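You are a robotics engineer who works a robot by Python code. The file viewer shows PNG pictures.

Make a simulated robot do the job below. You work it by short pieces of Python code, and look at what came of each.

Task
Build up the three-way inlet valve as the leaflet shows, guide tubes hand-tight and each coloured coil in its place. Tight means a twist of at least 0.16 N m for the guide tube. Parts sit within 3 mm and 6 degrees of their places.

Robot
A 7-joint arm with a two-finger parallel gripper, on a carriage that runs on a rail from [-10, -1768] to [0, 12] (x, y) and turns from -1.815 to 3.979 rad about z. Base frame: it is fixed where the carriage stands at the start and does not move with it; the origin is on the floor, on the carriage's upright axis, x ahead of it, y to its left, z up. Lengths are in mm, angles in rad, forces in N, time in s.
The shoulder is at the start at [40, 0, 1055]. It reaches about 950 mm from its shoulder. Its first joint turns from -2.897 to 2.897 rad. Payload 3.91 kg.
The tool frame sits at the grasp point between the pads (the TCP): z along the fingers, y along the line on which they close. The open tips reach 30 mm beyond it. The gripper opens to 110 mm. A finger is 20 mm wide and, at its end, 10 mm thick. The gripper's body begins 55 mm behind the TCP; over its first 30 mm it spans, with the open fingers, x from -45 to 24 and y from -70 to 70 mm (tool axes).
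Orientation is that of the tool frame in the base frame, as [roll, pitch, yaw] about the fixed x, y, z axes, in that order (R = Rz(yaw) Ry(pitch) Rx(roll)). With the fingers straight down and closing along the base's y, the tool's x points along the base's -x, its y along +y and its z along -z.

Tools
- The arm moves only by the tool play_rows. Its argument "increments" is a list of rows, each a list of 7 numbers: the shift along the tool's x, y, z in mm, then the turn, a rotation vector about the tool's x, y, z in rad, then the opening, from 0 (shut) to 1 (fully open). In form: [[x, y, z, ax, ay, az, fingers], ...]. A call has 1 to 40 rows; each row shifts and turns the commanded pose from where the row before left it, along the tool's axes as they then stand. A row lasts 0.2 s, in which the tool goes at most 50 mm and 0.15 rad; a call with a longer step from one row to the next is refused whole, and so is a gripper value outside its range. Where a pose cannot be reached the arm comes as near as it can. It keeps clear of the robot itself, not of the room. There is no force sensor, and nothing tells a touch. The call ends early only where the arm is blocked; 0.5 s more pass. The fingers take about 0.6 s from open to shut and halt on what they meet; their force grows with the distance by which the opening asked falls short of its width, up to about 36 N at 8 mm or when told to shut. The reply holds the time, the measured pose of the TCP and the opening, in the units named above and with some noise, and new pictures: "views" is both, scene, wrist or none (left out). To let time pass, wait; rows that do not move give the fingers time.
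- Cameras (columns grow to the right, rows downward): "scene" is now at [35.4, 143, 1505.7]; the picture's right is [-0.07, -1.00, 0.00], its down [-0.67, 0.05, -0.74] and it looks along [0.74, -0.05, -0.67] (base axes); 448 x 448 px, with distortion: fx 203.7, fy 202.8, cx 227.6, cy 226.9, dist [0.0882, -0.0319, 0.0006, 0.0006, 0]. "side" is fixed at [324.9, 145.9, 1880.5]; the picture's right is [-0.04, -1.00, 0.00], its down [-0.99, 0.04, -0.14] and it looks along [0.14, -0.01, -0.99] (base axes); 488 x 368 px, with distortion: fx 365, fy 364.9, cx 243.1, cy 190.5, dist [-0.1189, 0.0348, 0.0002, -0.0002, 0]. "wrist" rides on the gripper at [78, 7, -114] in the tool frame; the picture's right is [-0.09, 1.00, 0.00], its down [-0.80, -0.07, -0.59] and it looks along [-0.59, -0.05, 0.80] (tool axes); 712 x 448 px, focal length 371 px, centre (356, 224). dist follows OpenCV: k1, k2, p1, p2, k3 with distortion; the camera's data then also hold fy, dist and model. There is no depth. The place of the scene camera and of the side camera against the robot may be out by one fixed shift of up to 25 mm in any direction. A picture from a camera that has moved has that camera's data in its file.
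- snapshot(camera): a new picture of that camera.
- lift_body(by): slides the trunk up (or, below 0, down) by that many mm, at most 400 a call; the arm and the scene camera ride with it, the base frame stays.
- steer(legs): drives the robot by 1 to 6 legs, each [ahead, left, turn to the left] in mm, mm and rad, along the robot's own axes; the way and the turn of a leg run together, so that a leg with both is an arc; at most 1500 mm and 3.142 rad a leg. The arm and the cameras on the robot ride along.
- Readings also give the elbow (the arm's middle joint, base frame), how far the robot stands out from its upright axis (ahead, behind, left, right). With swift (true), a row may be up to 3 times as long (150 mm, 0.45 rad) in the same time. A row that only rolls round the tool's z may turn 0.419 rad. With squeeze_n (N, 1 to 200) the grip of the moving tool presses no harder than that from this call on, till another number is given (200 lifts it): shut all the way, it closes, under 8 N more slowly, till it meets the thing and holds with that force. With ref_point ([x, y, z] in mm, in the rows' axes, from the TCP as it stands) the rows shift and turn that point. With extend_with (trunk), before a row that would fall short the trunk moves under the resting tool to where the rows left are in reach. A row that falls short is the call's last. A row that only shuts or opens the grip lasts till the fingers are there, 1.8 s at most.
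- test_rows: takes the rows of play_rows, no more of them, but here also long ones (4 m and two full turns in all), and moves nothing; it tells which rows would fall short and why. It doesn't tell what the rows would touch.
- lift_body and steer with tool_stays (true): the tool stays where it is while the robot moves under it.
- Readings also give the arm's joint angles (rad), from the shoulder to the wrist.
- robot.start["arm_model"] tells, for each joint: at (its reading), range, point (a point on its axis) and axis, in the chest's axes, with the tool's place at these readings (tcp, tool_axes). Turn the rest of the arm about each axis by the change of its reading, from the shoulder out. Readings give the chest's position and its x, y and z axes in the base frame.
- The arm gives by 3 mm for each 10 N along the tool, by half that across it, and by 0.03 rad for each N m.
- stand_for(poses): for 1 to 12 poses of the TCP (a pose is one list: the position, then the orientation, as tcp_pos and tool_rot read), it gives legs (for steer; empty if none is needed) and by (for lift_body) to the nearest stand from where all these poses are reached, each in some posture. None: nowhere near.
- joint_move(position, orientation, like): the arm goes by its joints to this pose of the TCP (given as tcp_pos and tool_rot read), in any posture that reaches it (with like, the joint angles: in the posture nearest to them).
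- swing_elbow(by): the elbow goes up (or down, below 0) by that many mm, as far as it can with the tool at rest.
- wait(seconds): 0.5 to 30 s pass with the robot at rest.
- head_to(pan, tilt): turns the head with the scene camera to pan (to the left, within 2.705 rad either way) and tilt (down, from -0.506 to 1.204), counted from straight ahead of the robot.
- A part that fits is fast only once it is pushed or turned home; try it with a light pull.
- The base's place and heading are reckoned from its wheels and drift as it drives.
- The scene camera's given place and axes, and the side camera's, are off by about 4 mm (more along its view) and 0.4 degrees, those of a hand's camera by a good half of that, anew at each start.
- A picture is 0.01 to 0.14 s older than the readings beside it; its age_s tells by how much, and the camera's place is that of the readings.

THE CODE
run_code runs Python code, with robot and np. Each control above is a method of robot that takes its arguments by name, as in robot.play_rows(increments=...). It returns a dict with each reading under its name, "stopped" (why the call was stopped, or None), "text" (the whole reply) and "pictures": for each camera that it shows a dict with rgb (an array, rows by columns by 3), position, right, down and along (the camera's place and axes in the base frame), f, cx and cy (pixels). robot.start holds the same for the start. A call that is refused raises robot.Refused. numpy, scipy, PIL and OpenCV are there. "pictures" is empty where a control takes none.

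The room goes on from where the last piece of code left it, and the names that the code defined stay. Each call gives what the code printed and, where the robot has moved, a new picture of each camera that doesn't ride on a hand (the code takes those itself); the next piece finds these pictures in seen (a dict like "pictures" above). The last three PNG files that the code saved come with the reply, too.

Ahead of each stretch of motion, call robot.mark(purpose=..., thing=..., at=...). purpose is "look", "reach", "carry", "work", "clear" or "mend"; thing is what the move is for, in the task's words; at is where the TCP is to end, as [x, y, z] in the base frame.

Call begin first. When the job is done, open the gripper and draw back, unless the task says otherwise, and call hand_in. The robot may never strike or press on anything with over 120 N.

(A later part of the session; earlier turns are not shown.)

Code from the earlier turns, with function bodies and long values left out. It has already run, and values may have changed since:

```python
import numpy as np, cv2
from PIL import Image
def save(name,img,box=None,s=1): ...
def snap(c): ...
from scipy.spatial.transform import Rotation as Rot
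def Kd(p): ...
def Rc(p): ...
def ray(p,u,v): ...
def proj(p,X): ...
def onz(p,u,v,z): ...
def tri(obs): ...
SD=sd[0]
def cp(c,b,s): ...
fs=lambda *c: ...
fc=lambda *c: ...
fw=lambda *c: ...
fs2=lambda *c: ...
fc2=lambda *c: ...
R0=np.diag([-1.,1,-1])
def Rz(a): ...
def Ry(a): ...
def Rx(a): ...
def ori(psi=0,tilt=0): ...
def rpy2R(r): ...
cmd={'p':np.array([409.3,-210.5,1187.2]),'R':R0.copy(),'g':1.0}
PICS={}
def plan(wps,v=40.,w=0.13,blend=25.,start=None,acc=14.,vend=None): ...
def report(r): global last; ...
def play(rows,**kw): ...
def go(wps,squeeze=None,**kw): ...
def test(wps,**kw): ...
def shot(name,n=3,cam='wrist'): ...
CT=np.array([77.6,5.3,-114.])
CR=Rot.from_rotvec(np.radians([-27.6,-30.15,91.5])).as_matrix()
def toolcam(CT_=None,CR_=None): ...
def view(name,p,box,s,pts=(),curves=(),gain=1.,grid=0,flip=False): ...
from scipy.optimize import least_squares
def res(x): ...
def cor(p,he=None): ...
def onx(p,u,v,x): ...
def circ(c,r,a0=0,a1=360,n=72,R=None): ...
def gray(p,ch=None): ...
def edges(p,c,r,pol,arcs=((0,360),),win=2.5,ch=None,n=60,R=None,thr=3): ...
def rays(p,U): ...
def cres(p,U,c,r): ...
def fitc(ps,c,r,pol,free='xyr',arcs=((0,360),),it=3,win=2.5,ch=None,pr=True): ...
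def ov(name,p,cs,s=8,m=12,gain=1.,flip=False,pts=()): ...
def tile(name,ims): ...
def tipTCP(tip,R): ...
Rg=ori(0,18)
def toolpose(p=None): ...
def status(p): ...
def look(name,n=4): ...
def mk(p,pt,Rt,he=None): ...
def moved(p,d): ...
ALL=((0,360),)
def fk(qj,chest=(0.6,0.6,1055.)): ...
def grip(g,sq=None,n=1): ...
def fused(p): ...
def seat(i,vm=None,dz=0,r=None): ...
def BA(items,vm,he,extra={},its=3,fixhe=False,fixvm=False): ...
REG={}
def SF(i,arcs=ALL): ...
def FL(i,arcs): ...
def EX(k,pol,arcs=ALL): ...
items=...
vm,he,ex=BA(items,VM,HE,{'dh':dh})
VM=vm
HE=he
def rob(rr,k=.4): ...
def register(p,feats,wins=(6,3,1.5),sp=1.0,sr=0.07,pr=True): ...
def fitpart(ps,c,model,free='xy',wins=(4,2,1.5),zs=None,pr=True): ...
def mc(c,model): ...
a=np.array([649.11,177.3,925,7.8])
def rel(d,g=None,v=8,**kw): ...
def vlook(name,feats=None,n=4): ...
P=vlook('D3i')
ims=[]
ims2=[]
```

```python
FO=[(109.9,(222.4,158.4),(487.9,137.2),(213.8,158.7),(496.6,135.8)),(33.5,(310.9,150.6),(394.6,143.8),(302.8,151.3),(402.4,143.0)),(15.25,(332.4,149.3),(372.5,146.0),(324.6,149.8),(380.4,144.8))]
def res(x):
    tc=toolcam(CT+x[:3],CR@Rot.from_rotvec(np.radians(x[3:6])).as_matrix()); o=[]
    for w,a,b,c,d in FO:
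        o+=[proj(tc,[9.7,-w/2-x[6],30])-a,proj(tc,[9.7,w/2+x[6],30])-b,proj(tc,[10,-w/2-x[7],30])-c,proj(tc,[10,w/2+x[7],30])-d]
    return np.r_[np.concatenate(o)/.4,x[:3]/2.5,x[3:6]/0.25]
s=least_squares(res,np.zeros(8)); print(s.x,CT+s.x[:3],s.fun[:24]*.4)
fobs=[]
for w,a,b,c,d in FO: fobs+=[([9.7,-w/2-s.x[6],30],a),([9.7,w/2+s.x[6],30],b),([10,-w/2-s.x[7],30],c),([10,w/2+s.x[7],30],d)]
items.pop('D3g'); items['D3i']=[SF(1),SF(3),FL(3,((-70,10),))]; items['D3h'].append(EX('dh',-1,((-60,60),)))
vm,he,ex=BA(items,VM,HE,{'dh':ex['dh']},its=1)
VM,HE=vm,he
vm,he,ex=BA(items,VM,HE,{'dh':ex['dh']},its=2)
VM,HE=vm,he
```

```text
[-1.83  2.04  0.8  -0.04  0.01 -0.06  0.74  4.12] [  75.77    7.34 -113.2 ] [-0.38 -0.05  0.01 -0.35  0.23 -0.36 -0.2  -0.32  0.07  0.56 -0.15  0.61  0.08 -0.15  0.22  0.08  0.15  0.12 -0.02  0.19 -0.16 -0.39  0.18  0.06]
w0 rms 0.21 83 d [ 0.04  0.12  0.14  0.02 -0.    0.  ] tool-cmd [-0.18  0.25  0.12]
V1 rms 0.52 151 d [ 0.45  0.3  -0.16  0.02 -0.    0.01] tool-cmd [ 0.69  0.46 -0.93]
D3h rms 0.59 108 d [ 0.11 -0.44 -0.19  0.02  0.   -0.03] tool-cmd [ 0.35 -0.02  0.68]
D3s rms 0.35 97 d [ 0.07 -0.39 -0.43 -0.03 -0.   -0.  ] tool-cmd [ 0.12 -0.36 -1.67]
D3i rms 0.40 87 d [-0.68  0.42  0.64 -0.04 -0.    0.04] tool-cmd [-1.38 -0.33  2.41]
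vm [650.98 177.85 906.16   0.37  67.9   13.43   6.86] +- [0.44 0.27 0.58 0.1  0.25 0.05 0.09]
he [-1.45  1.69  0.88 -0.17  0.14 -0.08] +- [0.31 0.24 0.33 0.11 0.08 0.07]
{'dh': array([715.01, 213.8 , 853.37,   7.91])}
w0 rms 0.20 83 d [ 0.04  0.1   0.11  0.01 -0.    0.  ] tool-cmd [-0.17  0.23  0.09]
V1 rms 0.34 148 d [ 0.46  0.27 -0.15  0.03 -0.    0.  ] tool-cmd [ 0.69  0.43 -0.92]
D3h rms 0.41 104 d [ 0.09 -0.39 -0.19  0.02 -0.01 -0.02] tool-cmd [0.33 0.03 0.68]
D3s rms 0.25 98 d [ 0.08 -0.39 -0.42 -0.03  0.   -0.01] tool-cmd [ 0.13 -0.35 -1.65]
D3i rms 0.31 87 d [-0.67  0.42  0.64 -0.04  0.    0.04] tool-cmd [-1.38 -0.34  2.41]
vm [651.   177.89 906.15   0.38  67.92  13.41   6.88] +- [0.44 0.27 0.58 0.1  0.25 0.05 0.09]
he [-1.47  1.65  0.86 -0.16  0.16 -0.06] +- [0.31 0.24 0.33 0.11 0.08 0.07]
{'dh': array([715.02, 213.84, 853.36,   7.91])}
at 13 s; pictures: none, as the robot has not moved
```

```python
V=REG['V1']; dh=ex['dh']
a=fitc(V,[dh[0],dh[1],dh[2]-9],12.9,1,'zr',arcs=((-110,110),)); b=fitc(V,[dh[0],dh[1],dh[2]-9],7.9,-1,'z',arcs=((120,240),)); c=fitc(V,[dh[0],dh[1],dh[2]-12.6],12.8,1,'z',arcs=((125,150),(210,235)))
def tcirc(c,tilt,dz,r,a0=0,a1=360,n=72):
    R=Ry(tilt[0])@Rx(tilt[1]); return circ(np.array(c)+R@[0,0,dz],r,a0,a1,n,R)
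def fit_t(p,c,model,tilt=(0,0),wins=(3,2,1.5),pz=None,st=10.):
    x=np.r_[np.array(c,float)[:3],tilt]; z0=x[2]
    for w in wins:
        R=Ry(x[3])@Rx(x[4]); E=[edges(p,x[:3]+R@[0,0,m[0]],m[1],m[2],m[3],w,R=R,thr=1.5,ch=m[4] if len(m)>4 else None) for m in model]
        def f(y,raw=False):
            R=Ry(y[3])@Rx(y[4]);o=[]
            for m,U in zip(model,E):
                if not len(U): continue
                cc=y[:3]+R@[0,0,m[0]];D=rays(p,U);t=((cc-p['position'])@R[:,2])/(D@R[:,2]);X=p['position']+D*t[:,None]
                o.append((np.linalg.norm(X-cc,axis=1)-m[1])*p['f']/t)
            o=np.concatenate(o)
            return o if raw else np.r_[rob(o),y[3:]/st,[(y[2]-z0)/pz] if pz else []]
        s=least_squares(f,x);x=s.x
    print('  part',x,[len(e) for e in E],'med %.2f'%np.median(abs(f(x,True))),'+-',np.sqrt(np.diag(np.linalg.pinv(s.jac.T@s.jac))))
    return x
def ovt(p,x,model,s=10,gain=1.8,m=12):
    C=[proj(p,tcirc(x[:3],x[3:5],mm[0],mm[1])) for mm in model];A=np.vstack(C)
    return view(None,p,(*(A.min(0)-m),*(A.max(0)+m)),s,curves=C,gain=gain,flip=True)
DM=[(-0.3,7.9,0,((-80,-50),(50,85))),(-9.1,7.9,-1,((110,250),)),(-12.6,12.6,1,((130,230),))]
for z in (922,923.5,925):
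    print(z,fitpart(REG['D3s'],[650.2+925.1-z,177.3,z],DM[1:2],'xy'))
x=fit_t(REG['D3s'],[652,177.3,923.5],DM,st=1)
y=fit_t(REG['D3i'],[651,177.8,918.4],DM,tilt=(-7,0))
tile('a.png',[ovt(REG['D3s'],x,DM+[(-9.1,13)]),ovt(REG['D3i'],y,DM+[(-9.1,13)])])
print(REG['D3s']['tool'][0],REG['D3i']['tool'][0])
```

```text
fit [715.02 213.84 845.5   12.97] n [36] rms px 0.23
  fit [715.02 213.84 845.04   7.9 ] n [18] rms px 0.15
  fit [715.02 213.84 841.28  12.8 ] n [8] rms px 0.12
  part [653.91 177.14 922.  ] n [[23]] med 0.16
922 [653.91 177.14 922.  ]
  part [652.52 177.24 923.5 ] n [[23]] med 0.12
923.5 [652.52 177.24 923.5 ]
  part [651.14 177.33 925.  ] n [[23]] med 0.09
925 [651.14 177.33 925.  ]
  part [649.53 177.41 926.59  -0.22   0.15] [7, 23, 16] med 0.35 +- [0.98 0.14 1.08 0.96 0.96]
  part [649.25 177.87 921.    -5.96  -1.05] [8, 23, 15] med 0.23 +- [0.88 0.27 0.82 3.5  2.74]
[643.36 177.15 946.88] [642.85 177.56 941.65]
at 13 s; pictures: a.png
```

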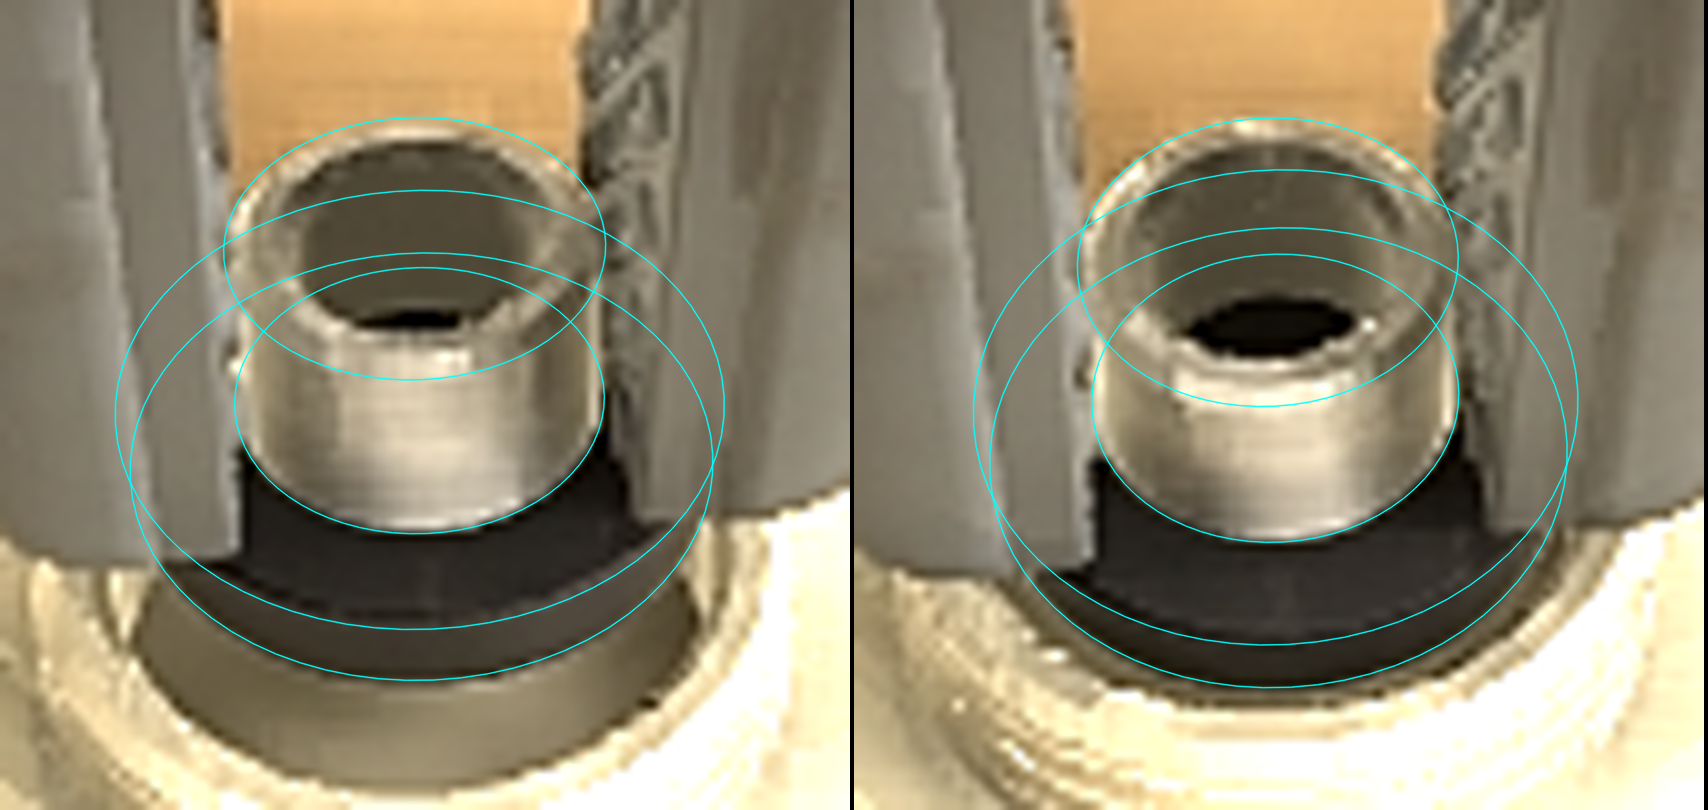

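```python
pt,Rt=REG['D3i']['tool']
o=Rt.T@(np.array([653.8,177.75,905.2])-pt); print(o)
R12=ori(0,12)
def at(X,R,o,err=(0,0,0)): return np.array(X,float)-R@o-np.array(err)
S2=seat(2)
robot.mark(purpose='mend',thing='diaphragm',at=list(at([S2[0],S2[1],902.5],R12,o)))
e=np.array([0,-0.3,0])
go([(at([653.0,S2[1],906.8],Rg,o,e),Rg,0),(at([651.2,S2[1],907],R12,o,e),R12,0),(at([651.1,S2[1],903],R12,o,e),R12,0)],v=2.5,w=0.05,blend=1.5)
P=vlook('D3j')
print('bottom',P['tool'][0]+P['tool'][1]@o)
view('a.png',P,(300,100,420,200),10,gain=1.6,flip=True);
```

```text
[ 0.93  0.17 38.04]
t 14.7 tcp [645.  176.3 940.8] err [ 0.9  -1.72  0.39] rot err deg [0.09 0.08 0.11] grip 15.1 q [-0.639, 0.764, -0.515, 1.487, 0.414, 0.791, 0.016] elbow [284.1, 156.4, 1310.4] chest 1054.9  
  reg d [-0.11  0.1  -0.35 -0.01  0.01  0.01] n [60, 60] med 0.18 tool [644.8  177.38 940.56] -cmd [ 0.69 -0.64  0.16] rot-cmd [0.05 0.03 0.11]
bottom [651.77 177.6  903.16]
at 15 s; pictures: scene, side, a.png
```

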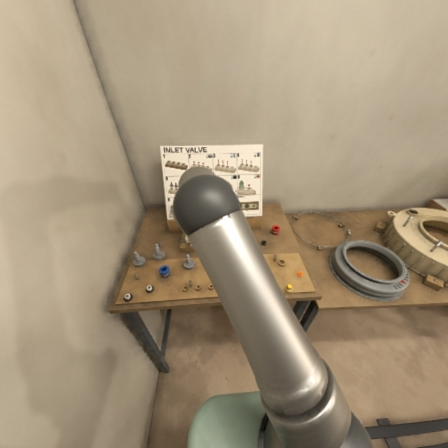

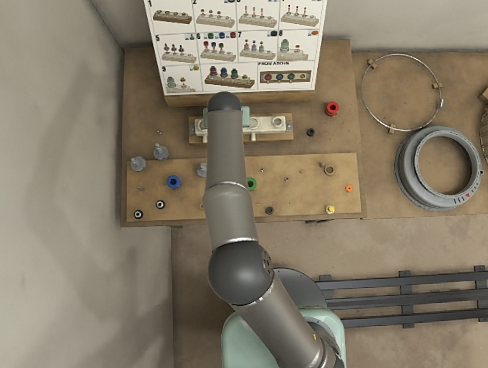

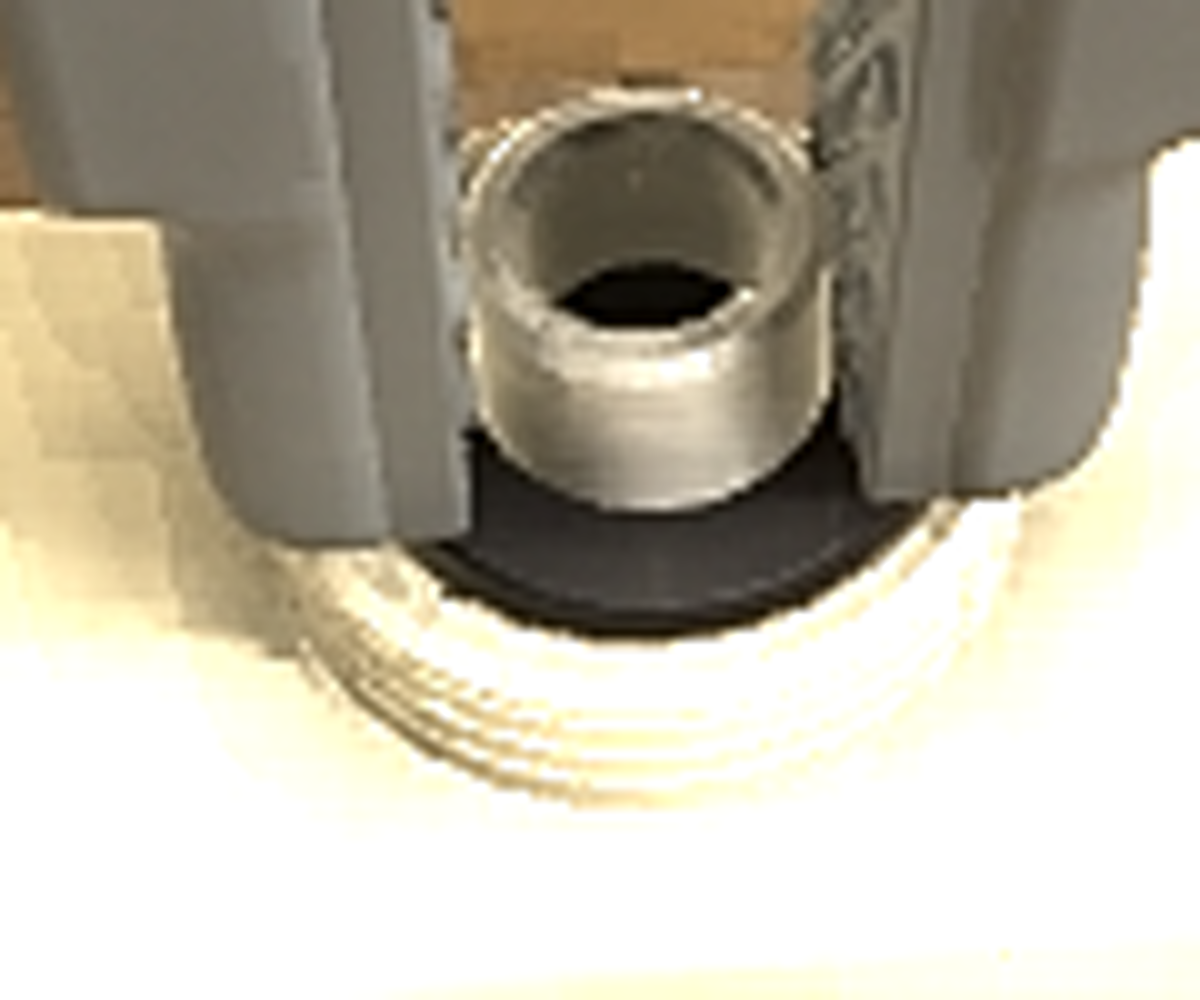

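```python
robot.mark(purpose='carry',thing='diaphragm',at=list(cmd['p']+[-0.3,0,-3]))
rel([-0.3,0.2,-3.0],0,v=2)
P=vlook('D3k')
print('bottom',P['tool'][0]+P['tool'][1]@o)
a=view(None,P,(300,100,420,200),7,gain=1.3,flip=True)
robot.mark(purpose='clear',thing='diaphragm',at=list(cmd['p']))
grip(0.27)
P=vlook('D3l')
tile('a.png',[a,view(None,P,(300,100,420,200),7,gain=1.3,flip=True)])
```

```text
t 15.3 tcp [645.3 177.8 939.6] err [ 1.5  -0.42  2.19] rot err deg [ 0.03 -0.38  0.04] grip 15.1 q [-0.641, 0.764, -0.513, 1.492, 0.414, 0.782, 0.016] elbow [284.1, 156.4, 1310.4] chest 1055.0  
  reg d [ 0.15 -1.07  0.07 -0.01  0.   -0.02] n [60, 60] med 0.16 tool [644.65 177.33 939.3 ] -cmd [ 0.85 -0.88  1.9 ] rot-cmd [ 0.05 -0.24  0.09]
bottom [651.81 177.55 901.93]
t 15.9 tcp [643.8 176.2 937.9] err [-0.   -2.02  0.49] rot err deg [ 0.09 -0.38  0.05] grip 30.3 q [-0.641, 0.763, -0.511, 1.499, 0.415, 0.775, 0.016] elbow [284.1, 156.4, 1310.4] chest 1054.9  
  reg d [-0.4  -0.06  0.1  -0.01  0.01 -0.01] n [60, 60] med 0.16 tool [643.19 177.77 937.87] -cmd [-0.62 -0.45  0.47] rot-cmd [ 0.07 -0.25  0.06]
at 16 s; pictures: scene, side, a.png
```

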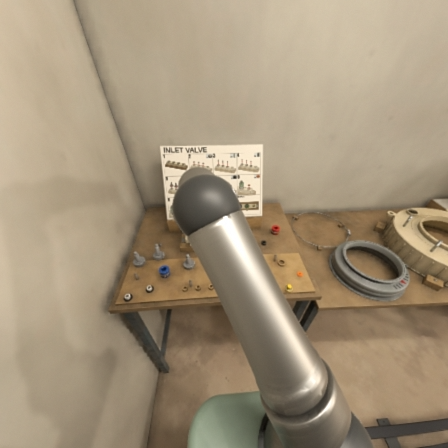

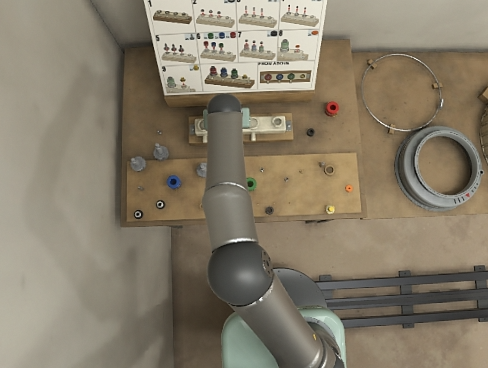

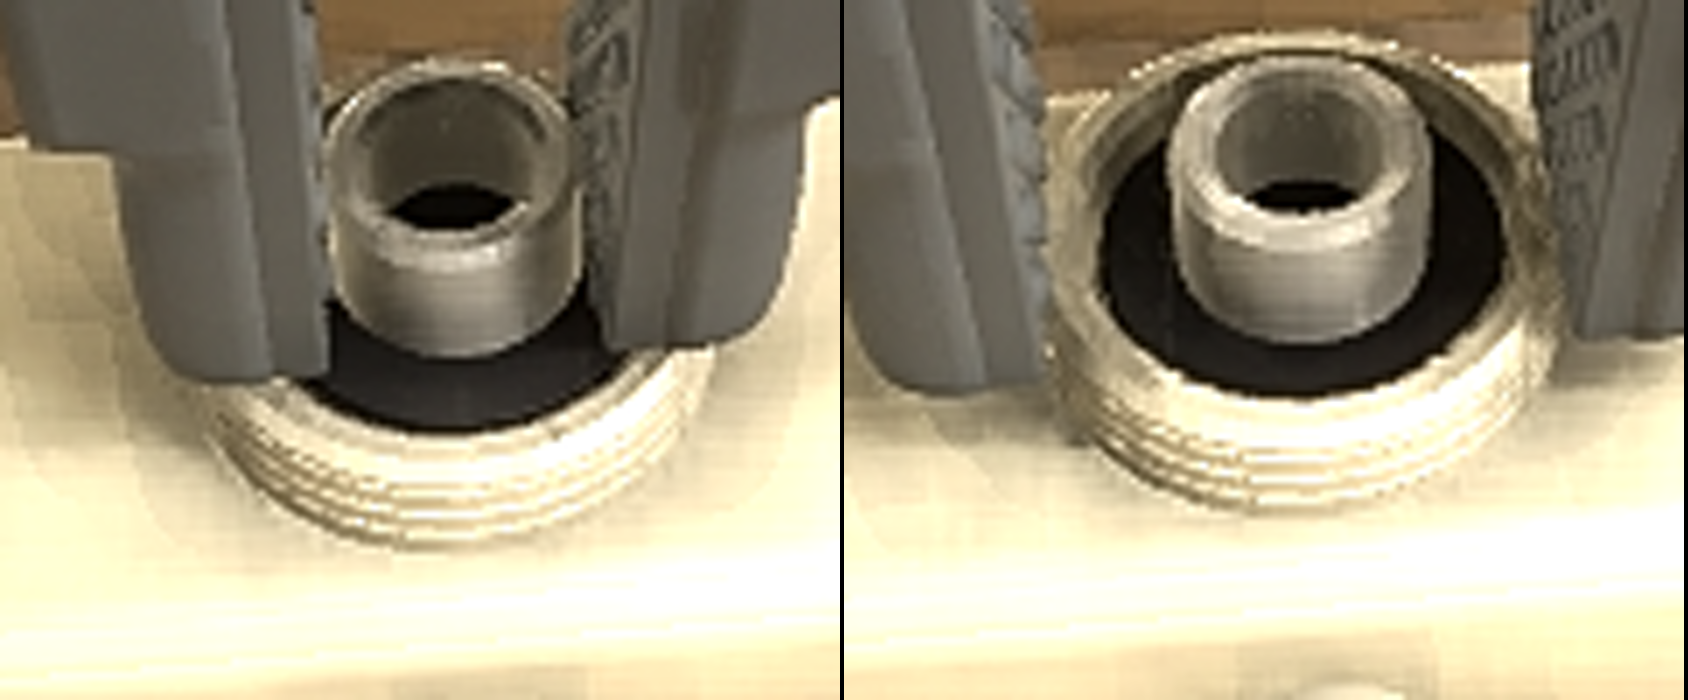

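```python
P=REG['D3l']
a=fitc(P,[S2[0],S2[1],903],12.8,1,'xyr',arcs=((-90,-40),(40,90)),win=4)
b=fitc(P,[S2[0],S2[1],903],7.8,-1,'z',arcs=((110,250),),win=4)
b2=fitc(P,b[:3],7.8,-1,'xyr',arcs=((95,265),),win=2)
c=fitc(P,[S2[0],S2[1],911],7.8,-1,'xyz',arcs=((-90,-30),(30,90)),win=4)
tile('a.png',[ov(None,P,[seat(2),[S2[0],S2[1],903,12.8],[S2[0],S2[1],903,7.8],[S2[0],S2[1],911.3,7.8]],12,gain=1.3,flip=True)])
# coarse places of the other parts from the side camera, tied to the wrist camera's frame
known={'seat1':(seat(1)[:3],fs(535,209),fc(519,111)),'seat2':(seat(2)[:3],fs(680,204),fc(617,107)),'seat3':(seat(3)[:3],fs(827,199),fc(716,102)),'dia3':(dh[:3],fs(605,118),None)}
W0=REG['w0']
for k,(X,a,b) in known.items(): print(k,X,onz(*a,X[2])-X, None if b is None else onz(*b,X[2])-X)
```

```text
fit [652.4  177.48 903.    12.96] n [15] rms px 0.30
  fit [651.   177.89 904.23   7.8 ] n [23] rms px 0.58
  fit [651.12 177.52 904.23   7.94] n [28] rms px 0.15
  fit [648.42 177.72 916.07   7.8 ] n [20] rms px 0.21
seat1 [651.46 245.81 906.15] [ 4.29 -4.59  0.  ] [21.17  9.53  0.  ]
seat2 [651.   177.89 906.15] [ 4.03 -4.02  0.  ] [21.    8.37  0.  ]
seat3 [650.55 109.97 906.15] [ 3.94 -4.32  0.  ] [21.87  5.69  0.  ]
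dia3 [715.02 213.84 853.36] [ 3.98 -3.09  0.  ] None
at 16 s; pictures: a.png
```

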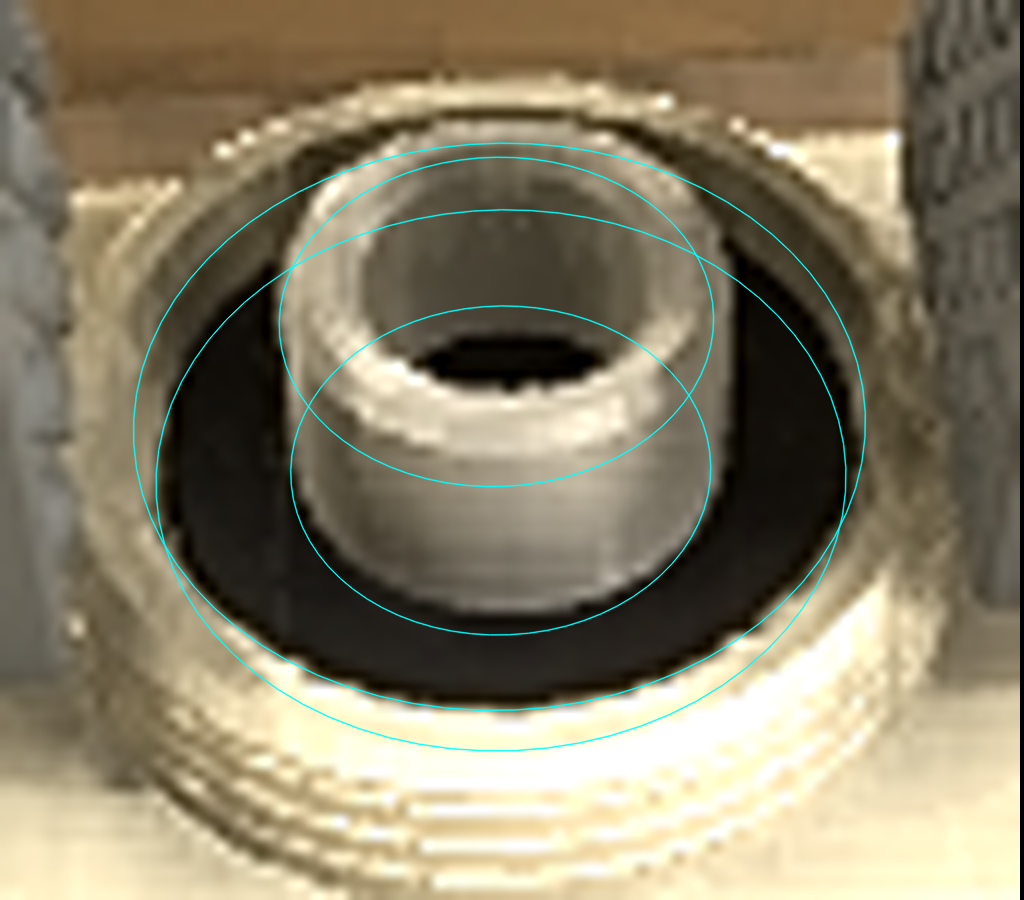

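```python
TZ=840.
def side(c,h): return onz(*fs(*c),TZ+h)+[-4,3.3,0]
PT={'dia1':side((138,746),13.4),'dia2':side((270,686),13.4),
'plA':side((160,592),10),'plB':side((564,664),20),'plC':side((1240,452),15),
'spA':side((265,254),8),'spB':side((882,480),8),'spC':side((1029,538),8),
'tuA':side((140,443),12),'tuB':side((276,376),12),'tuC':side((535,480),12),
'blue':side((349,549),35),'green':side((810,565),35),'red':side((1306,103),35),
'cap1':side((927,722),10),'cap2':side((722,400),10),'cap3':side((1176,251),10),
'orange':side((1405,590),6),'yellow':side((1299,713),22),'r1':side((526,694),8),'r2':side((623,691),8),'r3':side((718,688),8),'ring':side((1289,479),8)}
for k,v in PT.items(): print(k,v)
# heights by side + wrist
SDc=dict(SD); SDc['position']=SD['position']+np.array([-4,3.3,0])
gs=lambda *c:(SDc,)+cp(c,(115,90),6); gw=lambda *c:(W0,)+cp(c,(360,0),4)
for k,o in {'tray NR':[gs(1478,732),gw(55,70)],'tray FR':[gs(1448,377),gw(80,651)],'orange':[gs(1405,590),gw(173,331)],'yellow':[gs(1299,713),gw(411,100)],'green':[gs(810,565),gw(1204,345)],'red':[gs(1306,103),gw(265,983)],'cap1':[gs(927,722),gw(1063,50)],'cap2':[gs(722,400),gw(1178,580)],'cap3':[gs(1176,251),gw(448,793)],'spC':[gs(1030,537),gw(785,403)],'spB':[gs(882,478),gw(990,485)],'plC':[gs(1250,441),gw(433,574)],'ring':[gs(1289,479),gw(346,497)]}.items(): print(k,*tri(o))
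def TCP(tip,R=R0): return np.array(tip,float)-30*R[:,2]
d2=PT['dia2']
test([(cmd['p']+[-5,0,45],ori(0,8),0.3),(TCP([500,330,960]),ori(20),0.3),(TCP([d2[0],d2[1],890]),ori(30),0.3)])
```

```text
dia1 [414.54 445.67 853.4 ]
dia2 [440.56 381.88 853.4 ]
plA [488.56 435.64 850.  ]
plB [444.34 241.16 860.  ]
plC [533.37 -85.74 855.  ]
spA [655.11 384.09 848.  ]
spB [528.19  86.85 848.  ]
spC [496.91  17.82 848.  ]
tuA [561.79 444.91 852.  ]
tuB [591.89 377.96 852.  ]
tuC [534.64 253.19 852.  ]
blue [500.93 338.97 875.  ]
green [483.94 124.01 875.  ]
red [ 701.3 -127.8  875. ]
cap1 [410.57  71.61 850.  ]
cap2 [570.44 162.09 850.  ]
cap3 [636.26 -63.25 850.  ]
orange [ 464.21 -163.25  846.  ]
yellow [ 405.84 -102.83  862.  ]
r1 [432.24 260.73 848.  ]
r2 [431.71 214.65 848.  ]
r3 [431.21 169.59 848.  ]
ring [ 520.55 -110.28  848.  ]
tray NR [ 392.8  -189.53  856.87] [0.4, 0.4]
tray FR [ 566.39 -191.43  851.76] [1.2, 1.2]
orange [ 462.08 -159.4   858.06] [0.5, 0.5]
yellow [404.65 -99.69 874.6 ] [0.1, 0.1]
green [483.56 124.05 878.84] [0.2, 0.2]
red [ 702.7  -128.6   869.16] [1.0, 1.0]
cap1 [409.79  72.3  859.3 ] [0.0, 0.0]
cap2 [568.08 162.2  857.18] [0.6, 0.6]
cap3 [634.83 -62.27 850.97] [1.3, 1.3]
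spC [495.11  19.23 864.45] [0.6, 0.6]
spB [526.38  87.62 863.77] [0.4, 0.4]
plC [532.44 -84.33 883.33] [0.1, 0.1]
ring [ 517.25 -106.95  858.72] [1.3, 1.3]
11 every row is in reach
at 16 s; pictures: scene, side
```

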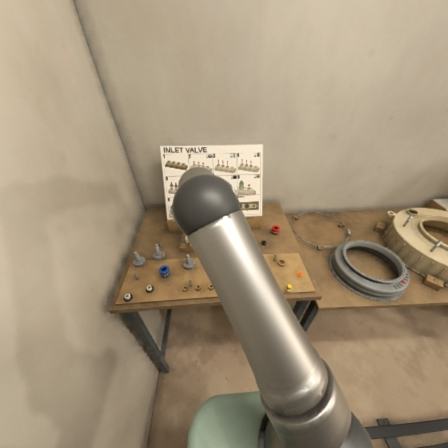

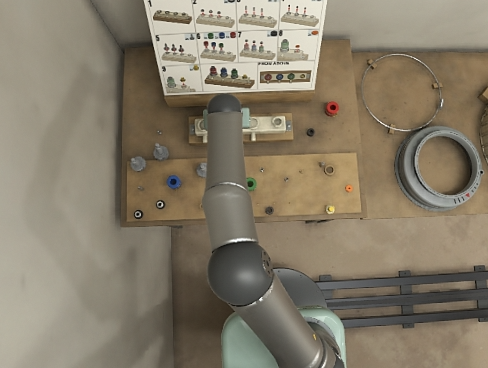

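```python
robot.mark(purpose='reach',thing='diaphragm',at=list(TCP([d2[0],d2[1],849])))
go([(cmd['p']+[-8,0,45],ori(0,9),0.3),(TCP([475,335,950]),ori(35),0.3)])
def flook(name,n=4):
    p=fused(shot(name,n)); REG[name]=p; pt,Rt=p['tool']; print('  fused-cmd',pt-cmd['p'],np.degrees(Rot.from_matrix(Rt@cmd['R'].T).as_rotvec())); return p
A=flook('A1')
view('a.png',A,(0,0,712,280),2.5,flip=True)
go([(TCP([d2[0],d2[1],878]),ori(35),0.3)],v=30)
B=flook('A2')
view('b.png',B,(0,0,712,280),2.5,flip=True);
```

```text
t 18.2 tcp [474.8 334.4 979.9] err [-0.2 -0.6 -0.1] rot err deg [-0.22 -0.15  0.27] grip 33.2 q [-0.929, 0.579, -0.377, 1.623, 0.241, 0.986, -0.14] elbow [193.7, 182.1, 1351.4] chest 1054.6  
  fused-cmd [-0.35  0.42  0.23] [-0.14 -0.09  0.17]
t 19.6 tcp [441.1 381.3 908.3] err [ 0.54 -0.58  0.3 ] rot err deg [-0.19  0.01  0.16] grip 33.2 q [-0.993, 0.689, -0.325, 1.656, 0.272, 0.843, -0.058] elbow [197.9, 219.9, 1324.8] chest 1054.6  
  fused-cmd [ 0.17 -0.57 -0.11] [-0.14 -0.01  0.09]
at 20 s; pictures: scene, side, a.png, b.png
```

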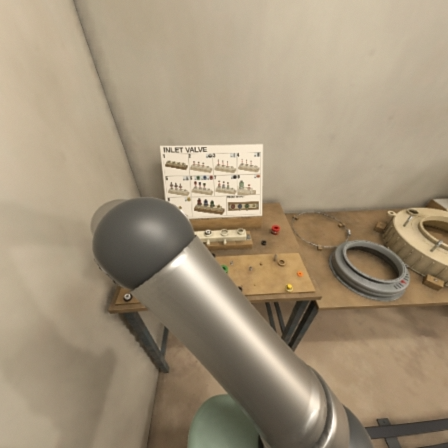

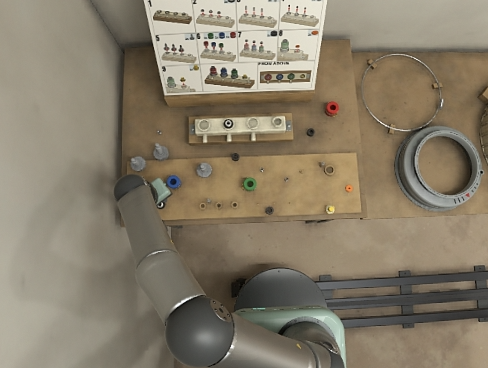

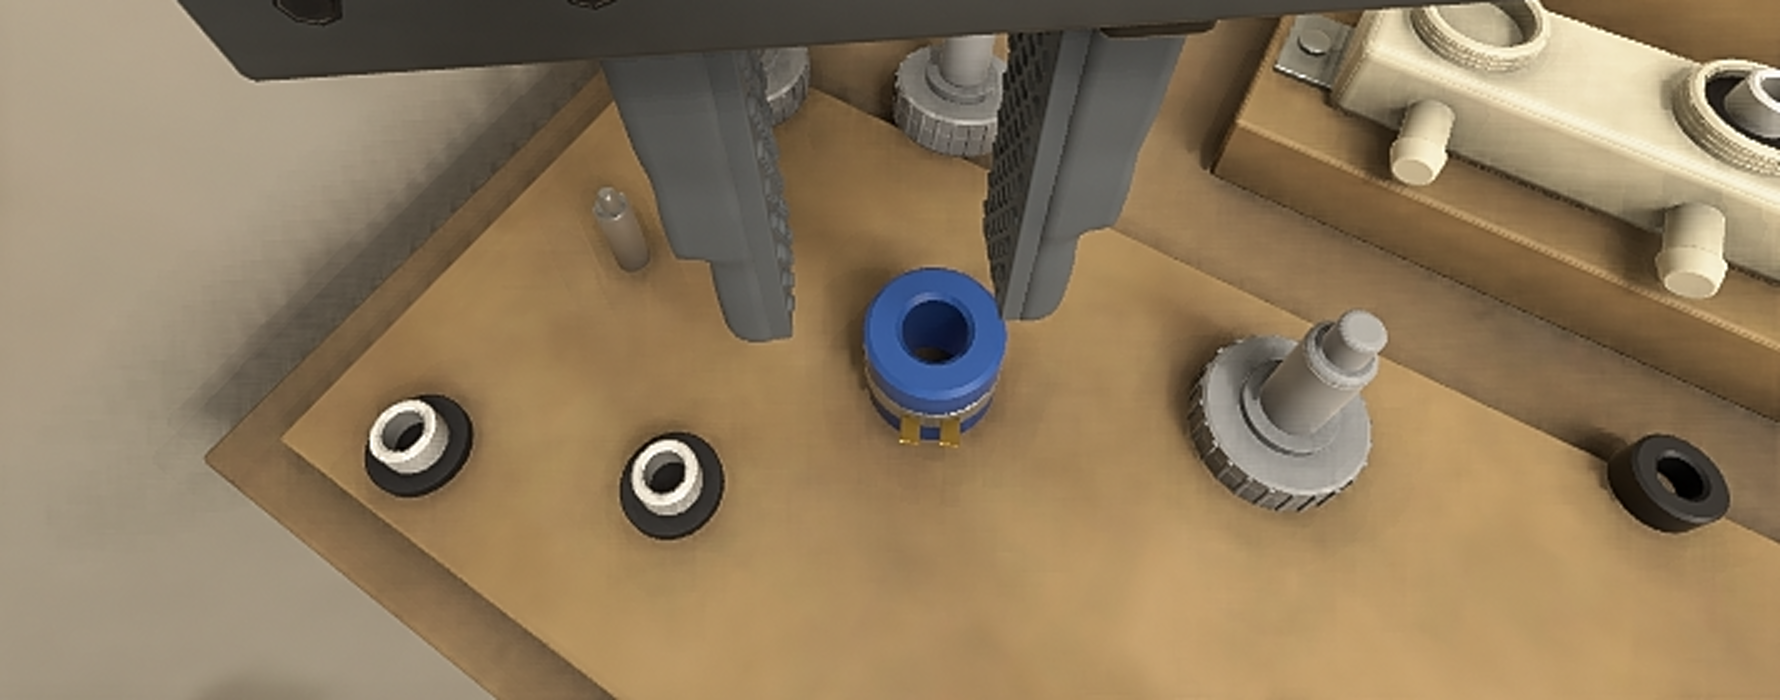

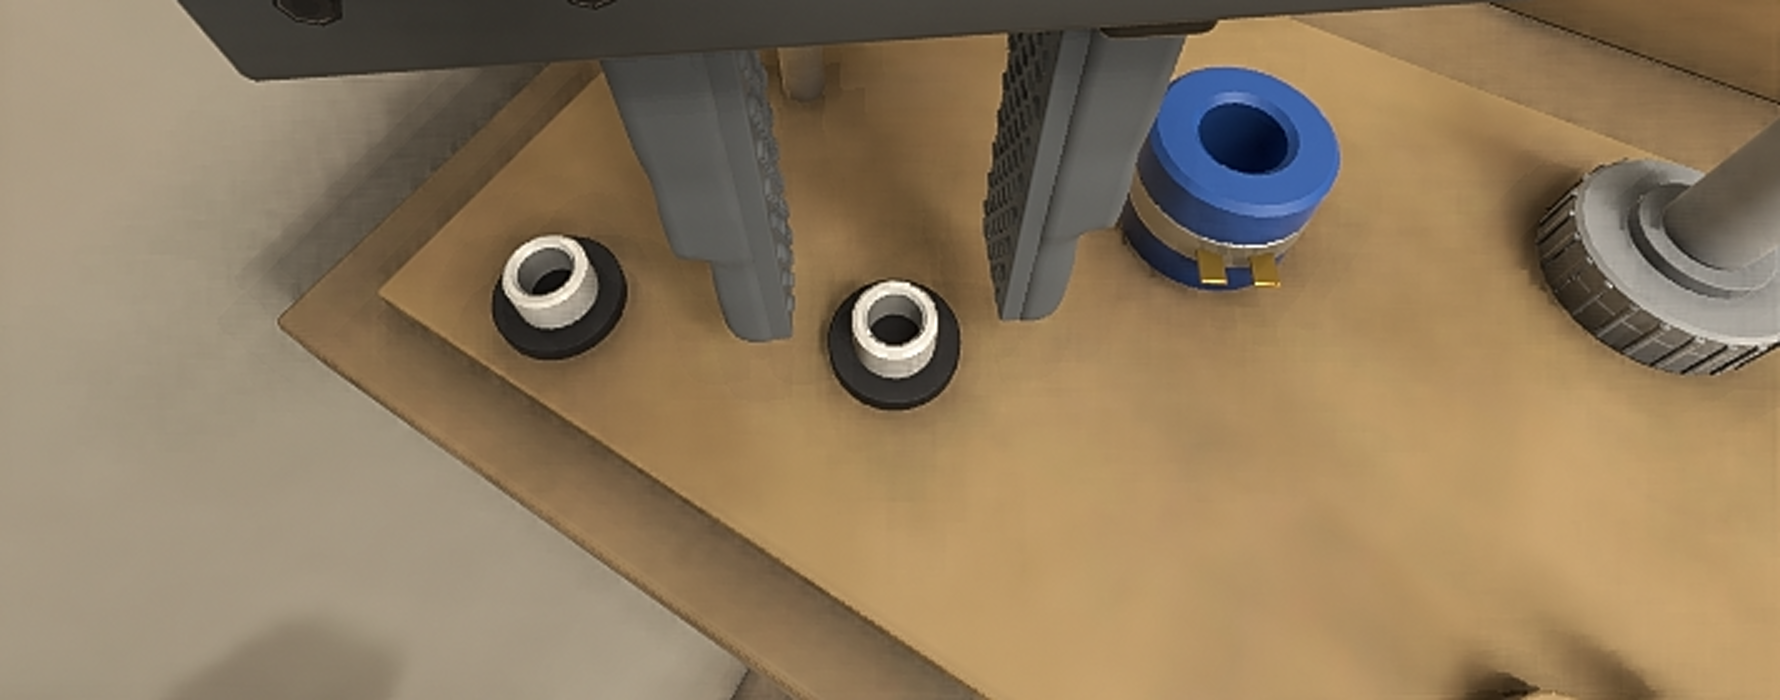

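```python
def F(p,x,y,s=2.5,box=(0,0,712,280)):  # from flipped view coords
    return (p,box[2]-1-((x+.5)/s-.5),box[3]-1-((y+.5)/s-.5))
T={}
for k,a,b in [('dia2',(665,468),(894,320)),('dia1',(403,429),(545,268)),('blue',(936,331),(1246,136)),('tray',(282,439),(380,292)),('table',(206,457),(279,321)),('term',(909,443),(1214,283)),('term2',(949,446),(1268,286))]:
    T[k],e=tri([F(A,*a),F(B,*b)]); print(k,T[k],e)
DH={}
for k in('dia2','dia1'):
    x=fitc([A,B],T[k],5.3,1,'xyzr',arcs=((0,360),))
    y=fitc([A,B],T[k]-[0,0,9],12.9,1,'xyzr',arcs=((-70,-20),(90,140)))
    z=fitc([A,B],T[k]-[0,0,9],7.9,-1,'xyzr',arcs=((140,290),))
    DH[k]=(x,y,z)
tile('a.png',[ov(None,B,DH['dia2'],10,flip=True),ov(None,A,DH['dia2'],10,flip=True),ov(None,B,DH['dia1'],10,flip=True)])
print('tray edge',tri([F(A,282,439),gs(72,787)]),'table',tri([F(A,206,457),gs(36,822)]))
```

```text
dia2 [442.54 381.86 857.43] [0.2, 0.2]
dia1 [416.4  445.06 860.34] [0.4, 0.4]
blue [500.48 337.33 878.85] [0.2, 0.2]
tray [398.57 479.86 846.22] [0.4, 0.4]
table [384.18 501.66 835.54] [0.5, 0.5]
term [477.28 331.5  863.15] [0.0, 0.0]
term2 [481.48 322.5  863.65] [0.0, 0.0]
  fit [441.49 380.92 860.02   5.3 ] n [60, 60] rms px 0.33
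  fit [441.99 381.38 849.73  13.25] n [16, 16] rms px 0.33
  fit [441.44 380.9  851.38   7.96] n [24, 25] rms px 0.31
  fit [416.16 445.31 859.66   5.37] n [60, 60] rms px 0.57
  fit [416.23 447.15 845.76  13.9 ] n [12, 14] rms px 0.52
  fit [416.36 445.31 851.81   8.54] n [22, 25] rms px 0.48
tray edge (array([397.79, 481.17, 843.34]), [0.8, 0.8]) table (array([382.83, 502.68, 832.77]), [1.4, 1.4])
at 20 s; pictures: none, as the robot has not moved
```

```python
go([(TCP([441.5,381.2,855]),None,0.28)],v=12)
P=flook('A3')
DM2=[(0,5.3,1,ALL)]
x=fitpart(P,[441.5,380.9,860],DM2,'xy'); print('in tool',P['tool'][1].T@(x-P['tool'][0]))
grip(0,18)
P2=flook('A4')
x=fitpart(P2,[441.5,380.9,860],DM2,'xy'); o=P2['tool'][1].T@(x-P2['tool'][0]); print('in tool',o)
tile('a.png',[view(None,P,(300,100,420,220),6,flip=True),view(None,P2,(300,100,420,220),6,flip=True,curves=[proj(P2,circ(x,5.3))])])
```

```text
t 20.7 tcp [443.3 379.5 885. ] err [ 1.8 -1.7  0. ] rot err deg [-0.19  0.01  0.16] grip 31.4 q [-0.979, 0.726, -0.309, 1.66, 0.283, 0.801, -0.068] elbow [207.7, 227.4, 1318.0] chest 1054.6  
  fused-cmd [ 0.77 -0.47  0.19] [-0.11  0.    0.1 ]
  part [441.52 381.17 860.  ] n [[58]] med 0.18
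in tool [ 0.34  0.83 25.19]
t 21.6 tcp [443.4 379.5 885. ] err [ 1.9 -1.7  0. ] rot err deg [-0.19  0.01  0.16] grip 15.3 q [-0.979, 0.726, -0.309, 1.66, 0.283, 0.801, -0.068] elbow [207.7, 227.4, 1318.0] chest 1054.6  
  fused-cmd [ 0.82 -0.47  0.19] [-0.11  0.    0.1 ]
  part [442.2  380.52 860.  ] n [[60]] med 0.16
in tool [ 0.19 -0.06 25.19]
at 22 s; pictures: scene, side, a.png
```

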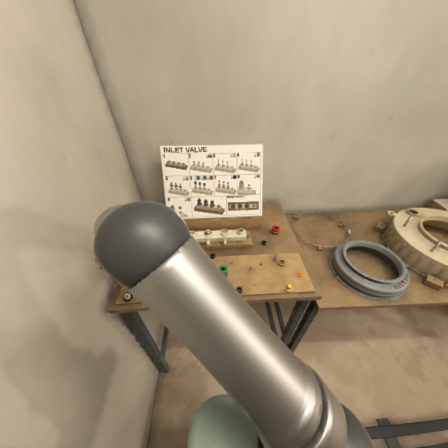

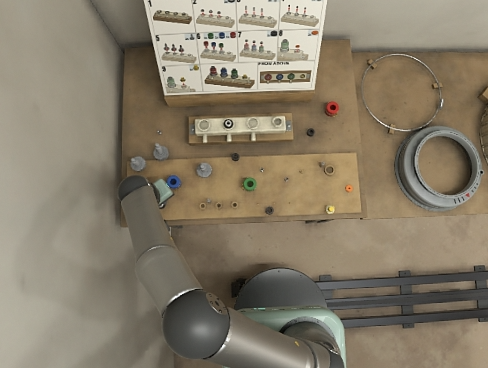

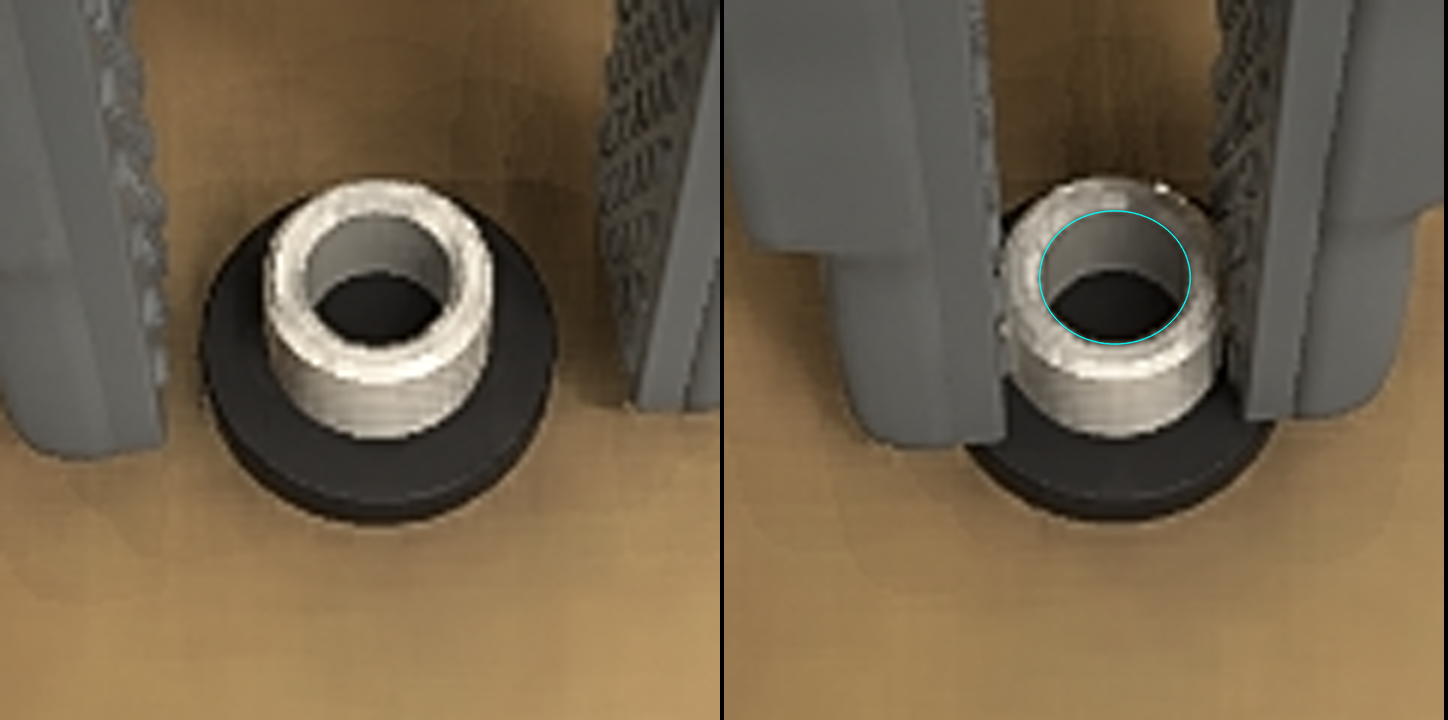

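```python
ob=o+[0,0,13.5]
S3=seat(3);S1=seat(1)
robot.mark(purpose='carry',thing='diaphragm',at=list(at([S3[0],S3[1],899.3],R0,ob)))
go([(cmd['p']+[0,0,95],None,0),(at([S3[0]-10,S3[1]+10,945],R0,ob),R0,0),(at([S3[0],S3[1],912],R0,ob),R0,0,10)],blend=35)
P=vlook('B1',[(seat(2),1,((100,260),)),(seat(3),1,((130,230),))])
view('a.png',P,(150,40,560,240),4,curves=[proj(P,circ(c[:3],c[3])) for c in (seat(2),seat(3))],flip=True);
```

```text
t 25.2 tcp [650.3 108.4 949.4] err [-0.44 -1.63 -1.29] rot err deg [-0.26 -0.    0.09] grip 15.2 q [-0.471, 0.819, -0.496, 1.332, 0.398, 1.089, -0.077] elbow [314.3, 117.5, 1288.9] chest 1054.8  
  reg d [ 0.53  0.36 -0.15 -0.02 -0.    0.06] n [25, 16] med 0.34 tool [651.17 109.13 949.53] -cmd [ 0.44 -0.9  -1.16] rot-cmd [-0.24 -0.03  0.14]
at 25 s; pictures: scene, side, a.png
```

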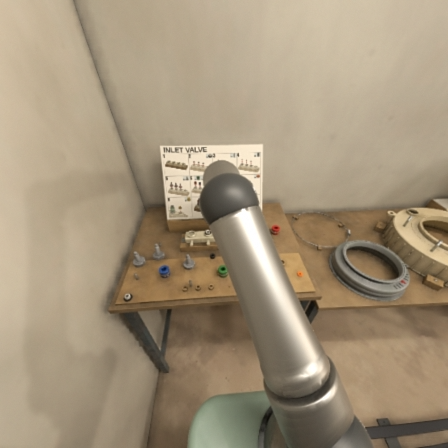

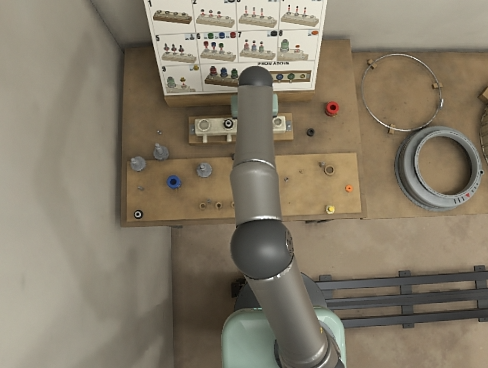

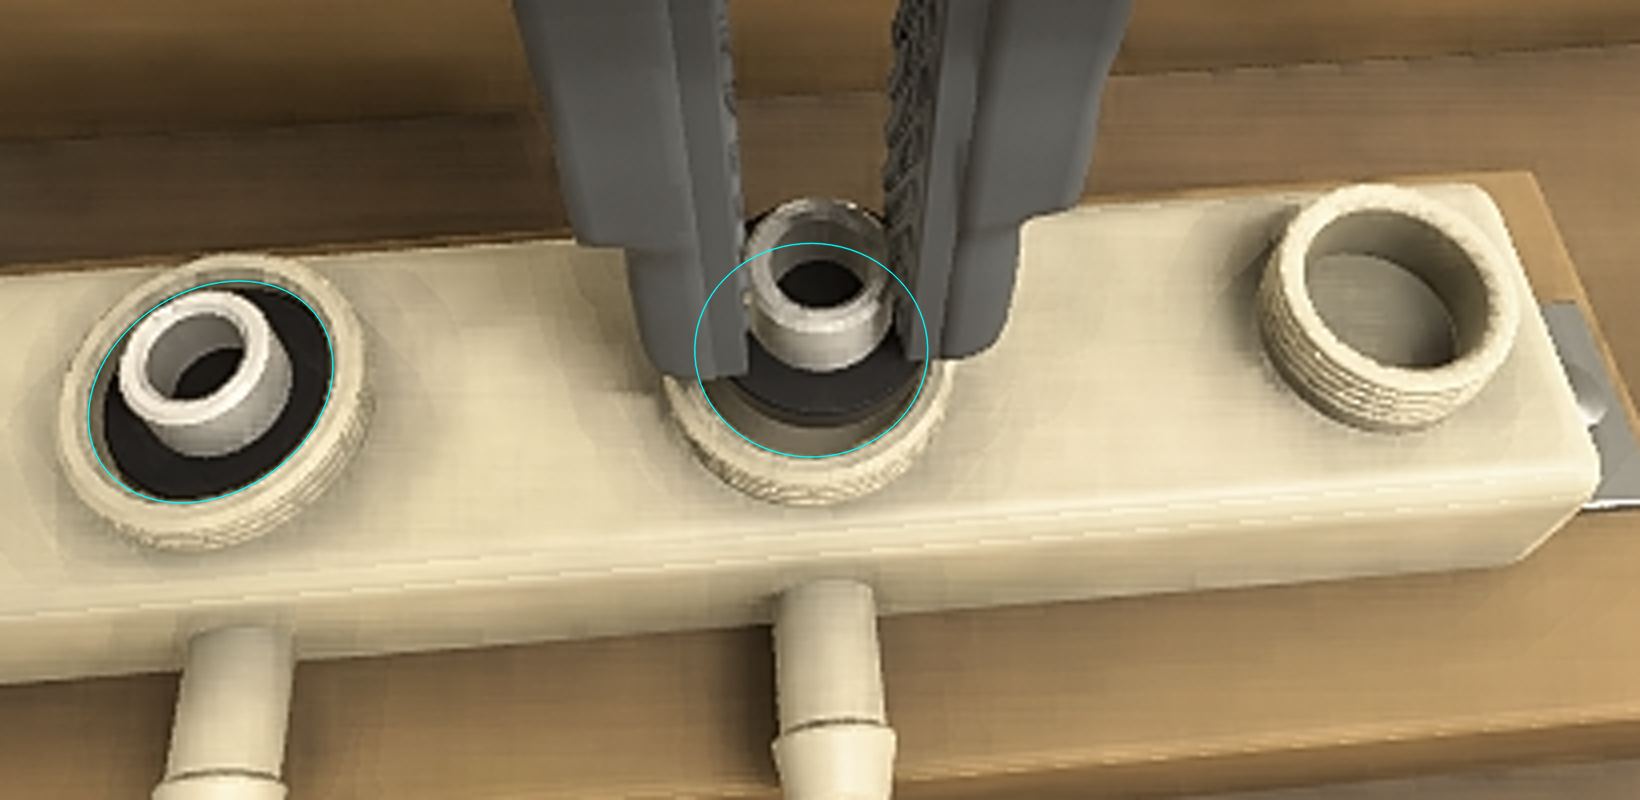

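```python
f4=fitc([REG['V1'],REG['D3s'],REG['D3j'],REG['B1']],[650.1,42.05,911],10.5,1,'xyzr',win=4)
f4=fitc([REG['V1'],REG['B1']],f4[:3],10.5,1,'xyzr',win=2)
d2s=fitc([REG['D3l'],REG['B1']],[651.2,177.6,913],5.3,1,'xyzr',win=4)
view('a.png',REG['B1'],(0,0,712,280),2.5,flip=True,curves=[proj(P,circ(c[:3],c[3])) for c in (f4,d2s)])
view('b.png',REG['D3j'],(0,0,712,280),2.5,flip=True);
```

```text
fit [649.84  42.27 910.57  10.41] n [60, 59, 60, 60] rms px 0.52
  fit [649.5   43.17 911.92  10.37] n [60, 60] rms px 0.28
  fit [651.5  177.6  912.7    5.26] n [50, 60] rms px 0.35
at 25 s; pictures: a.png, b.png
```

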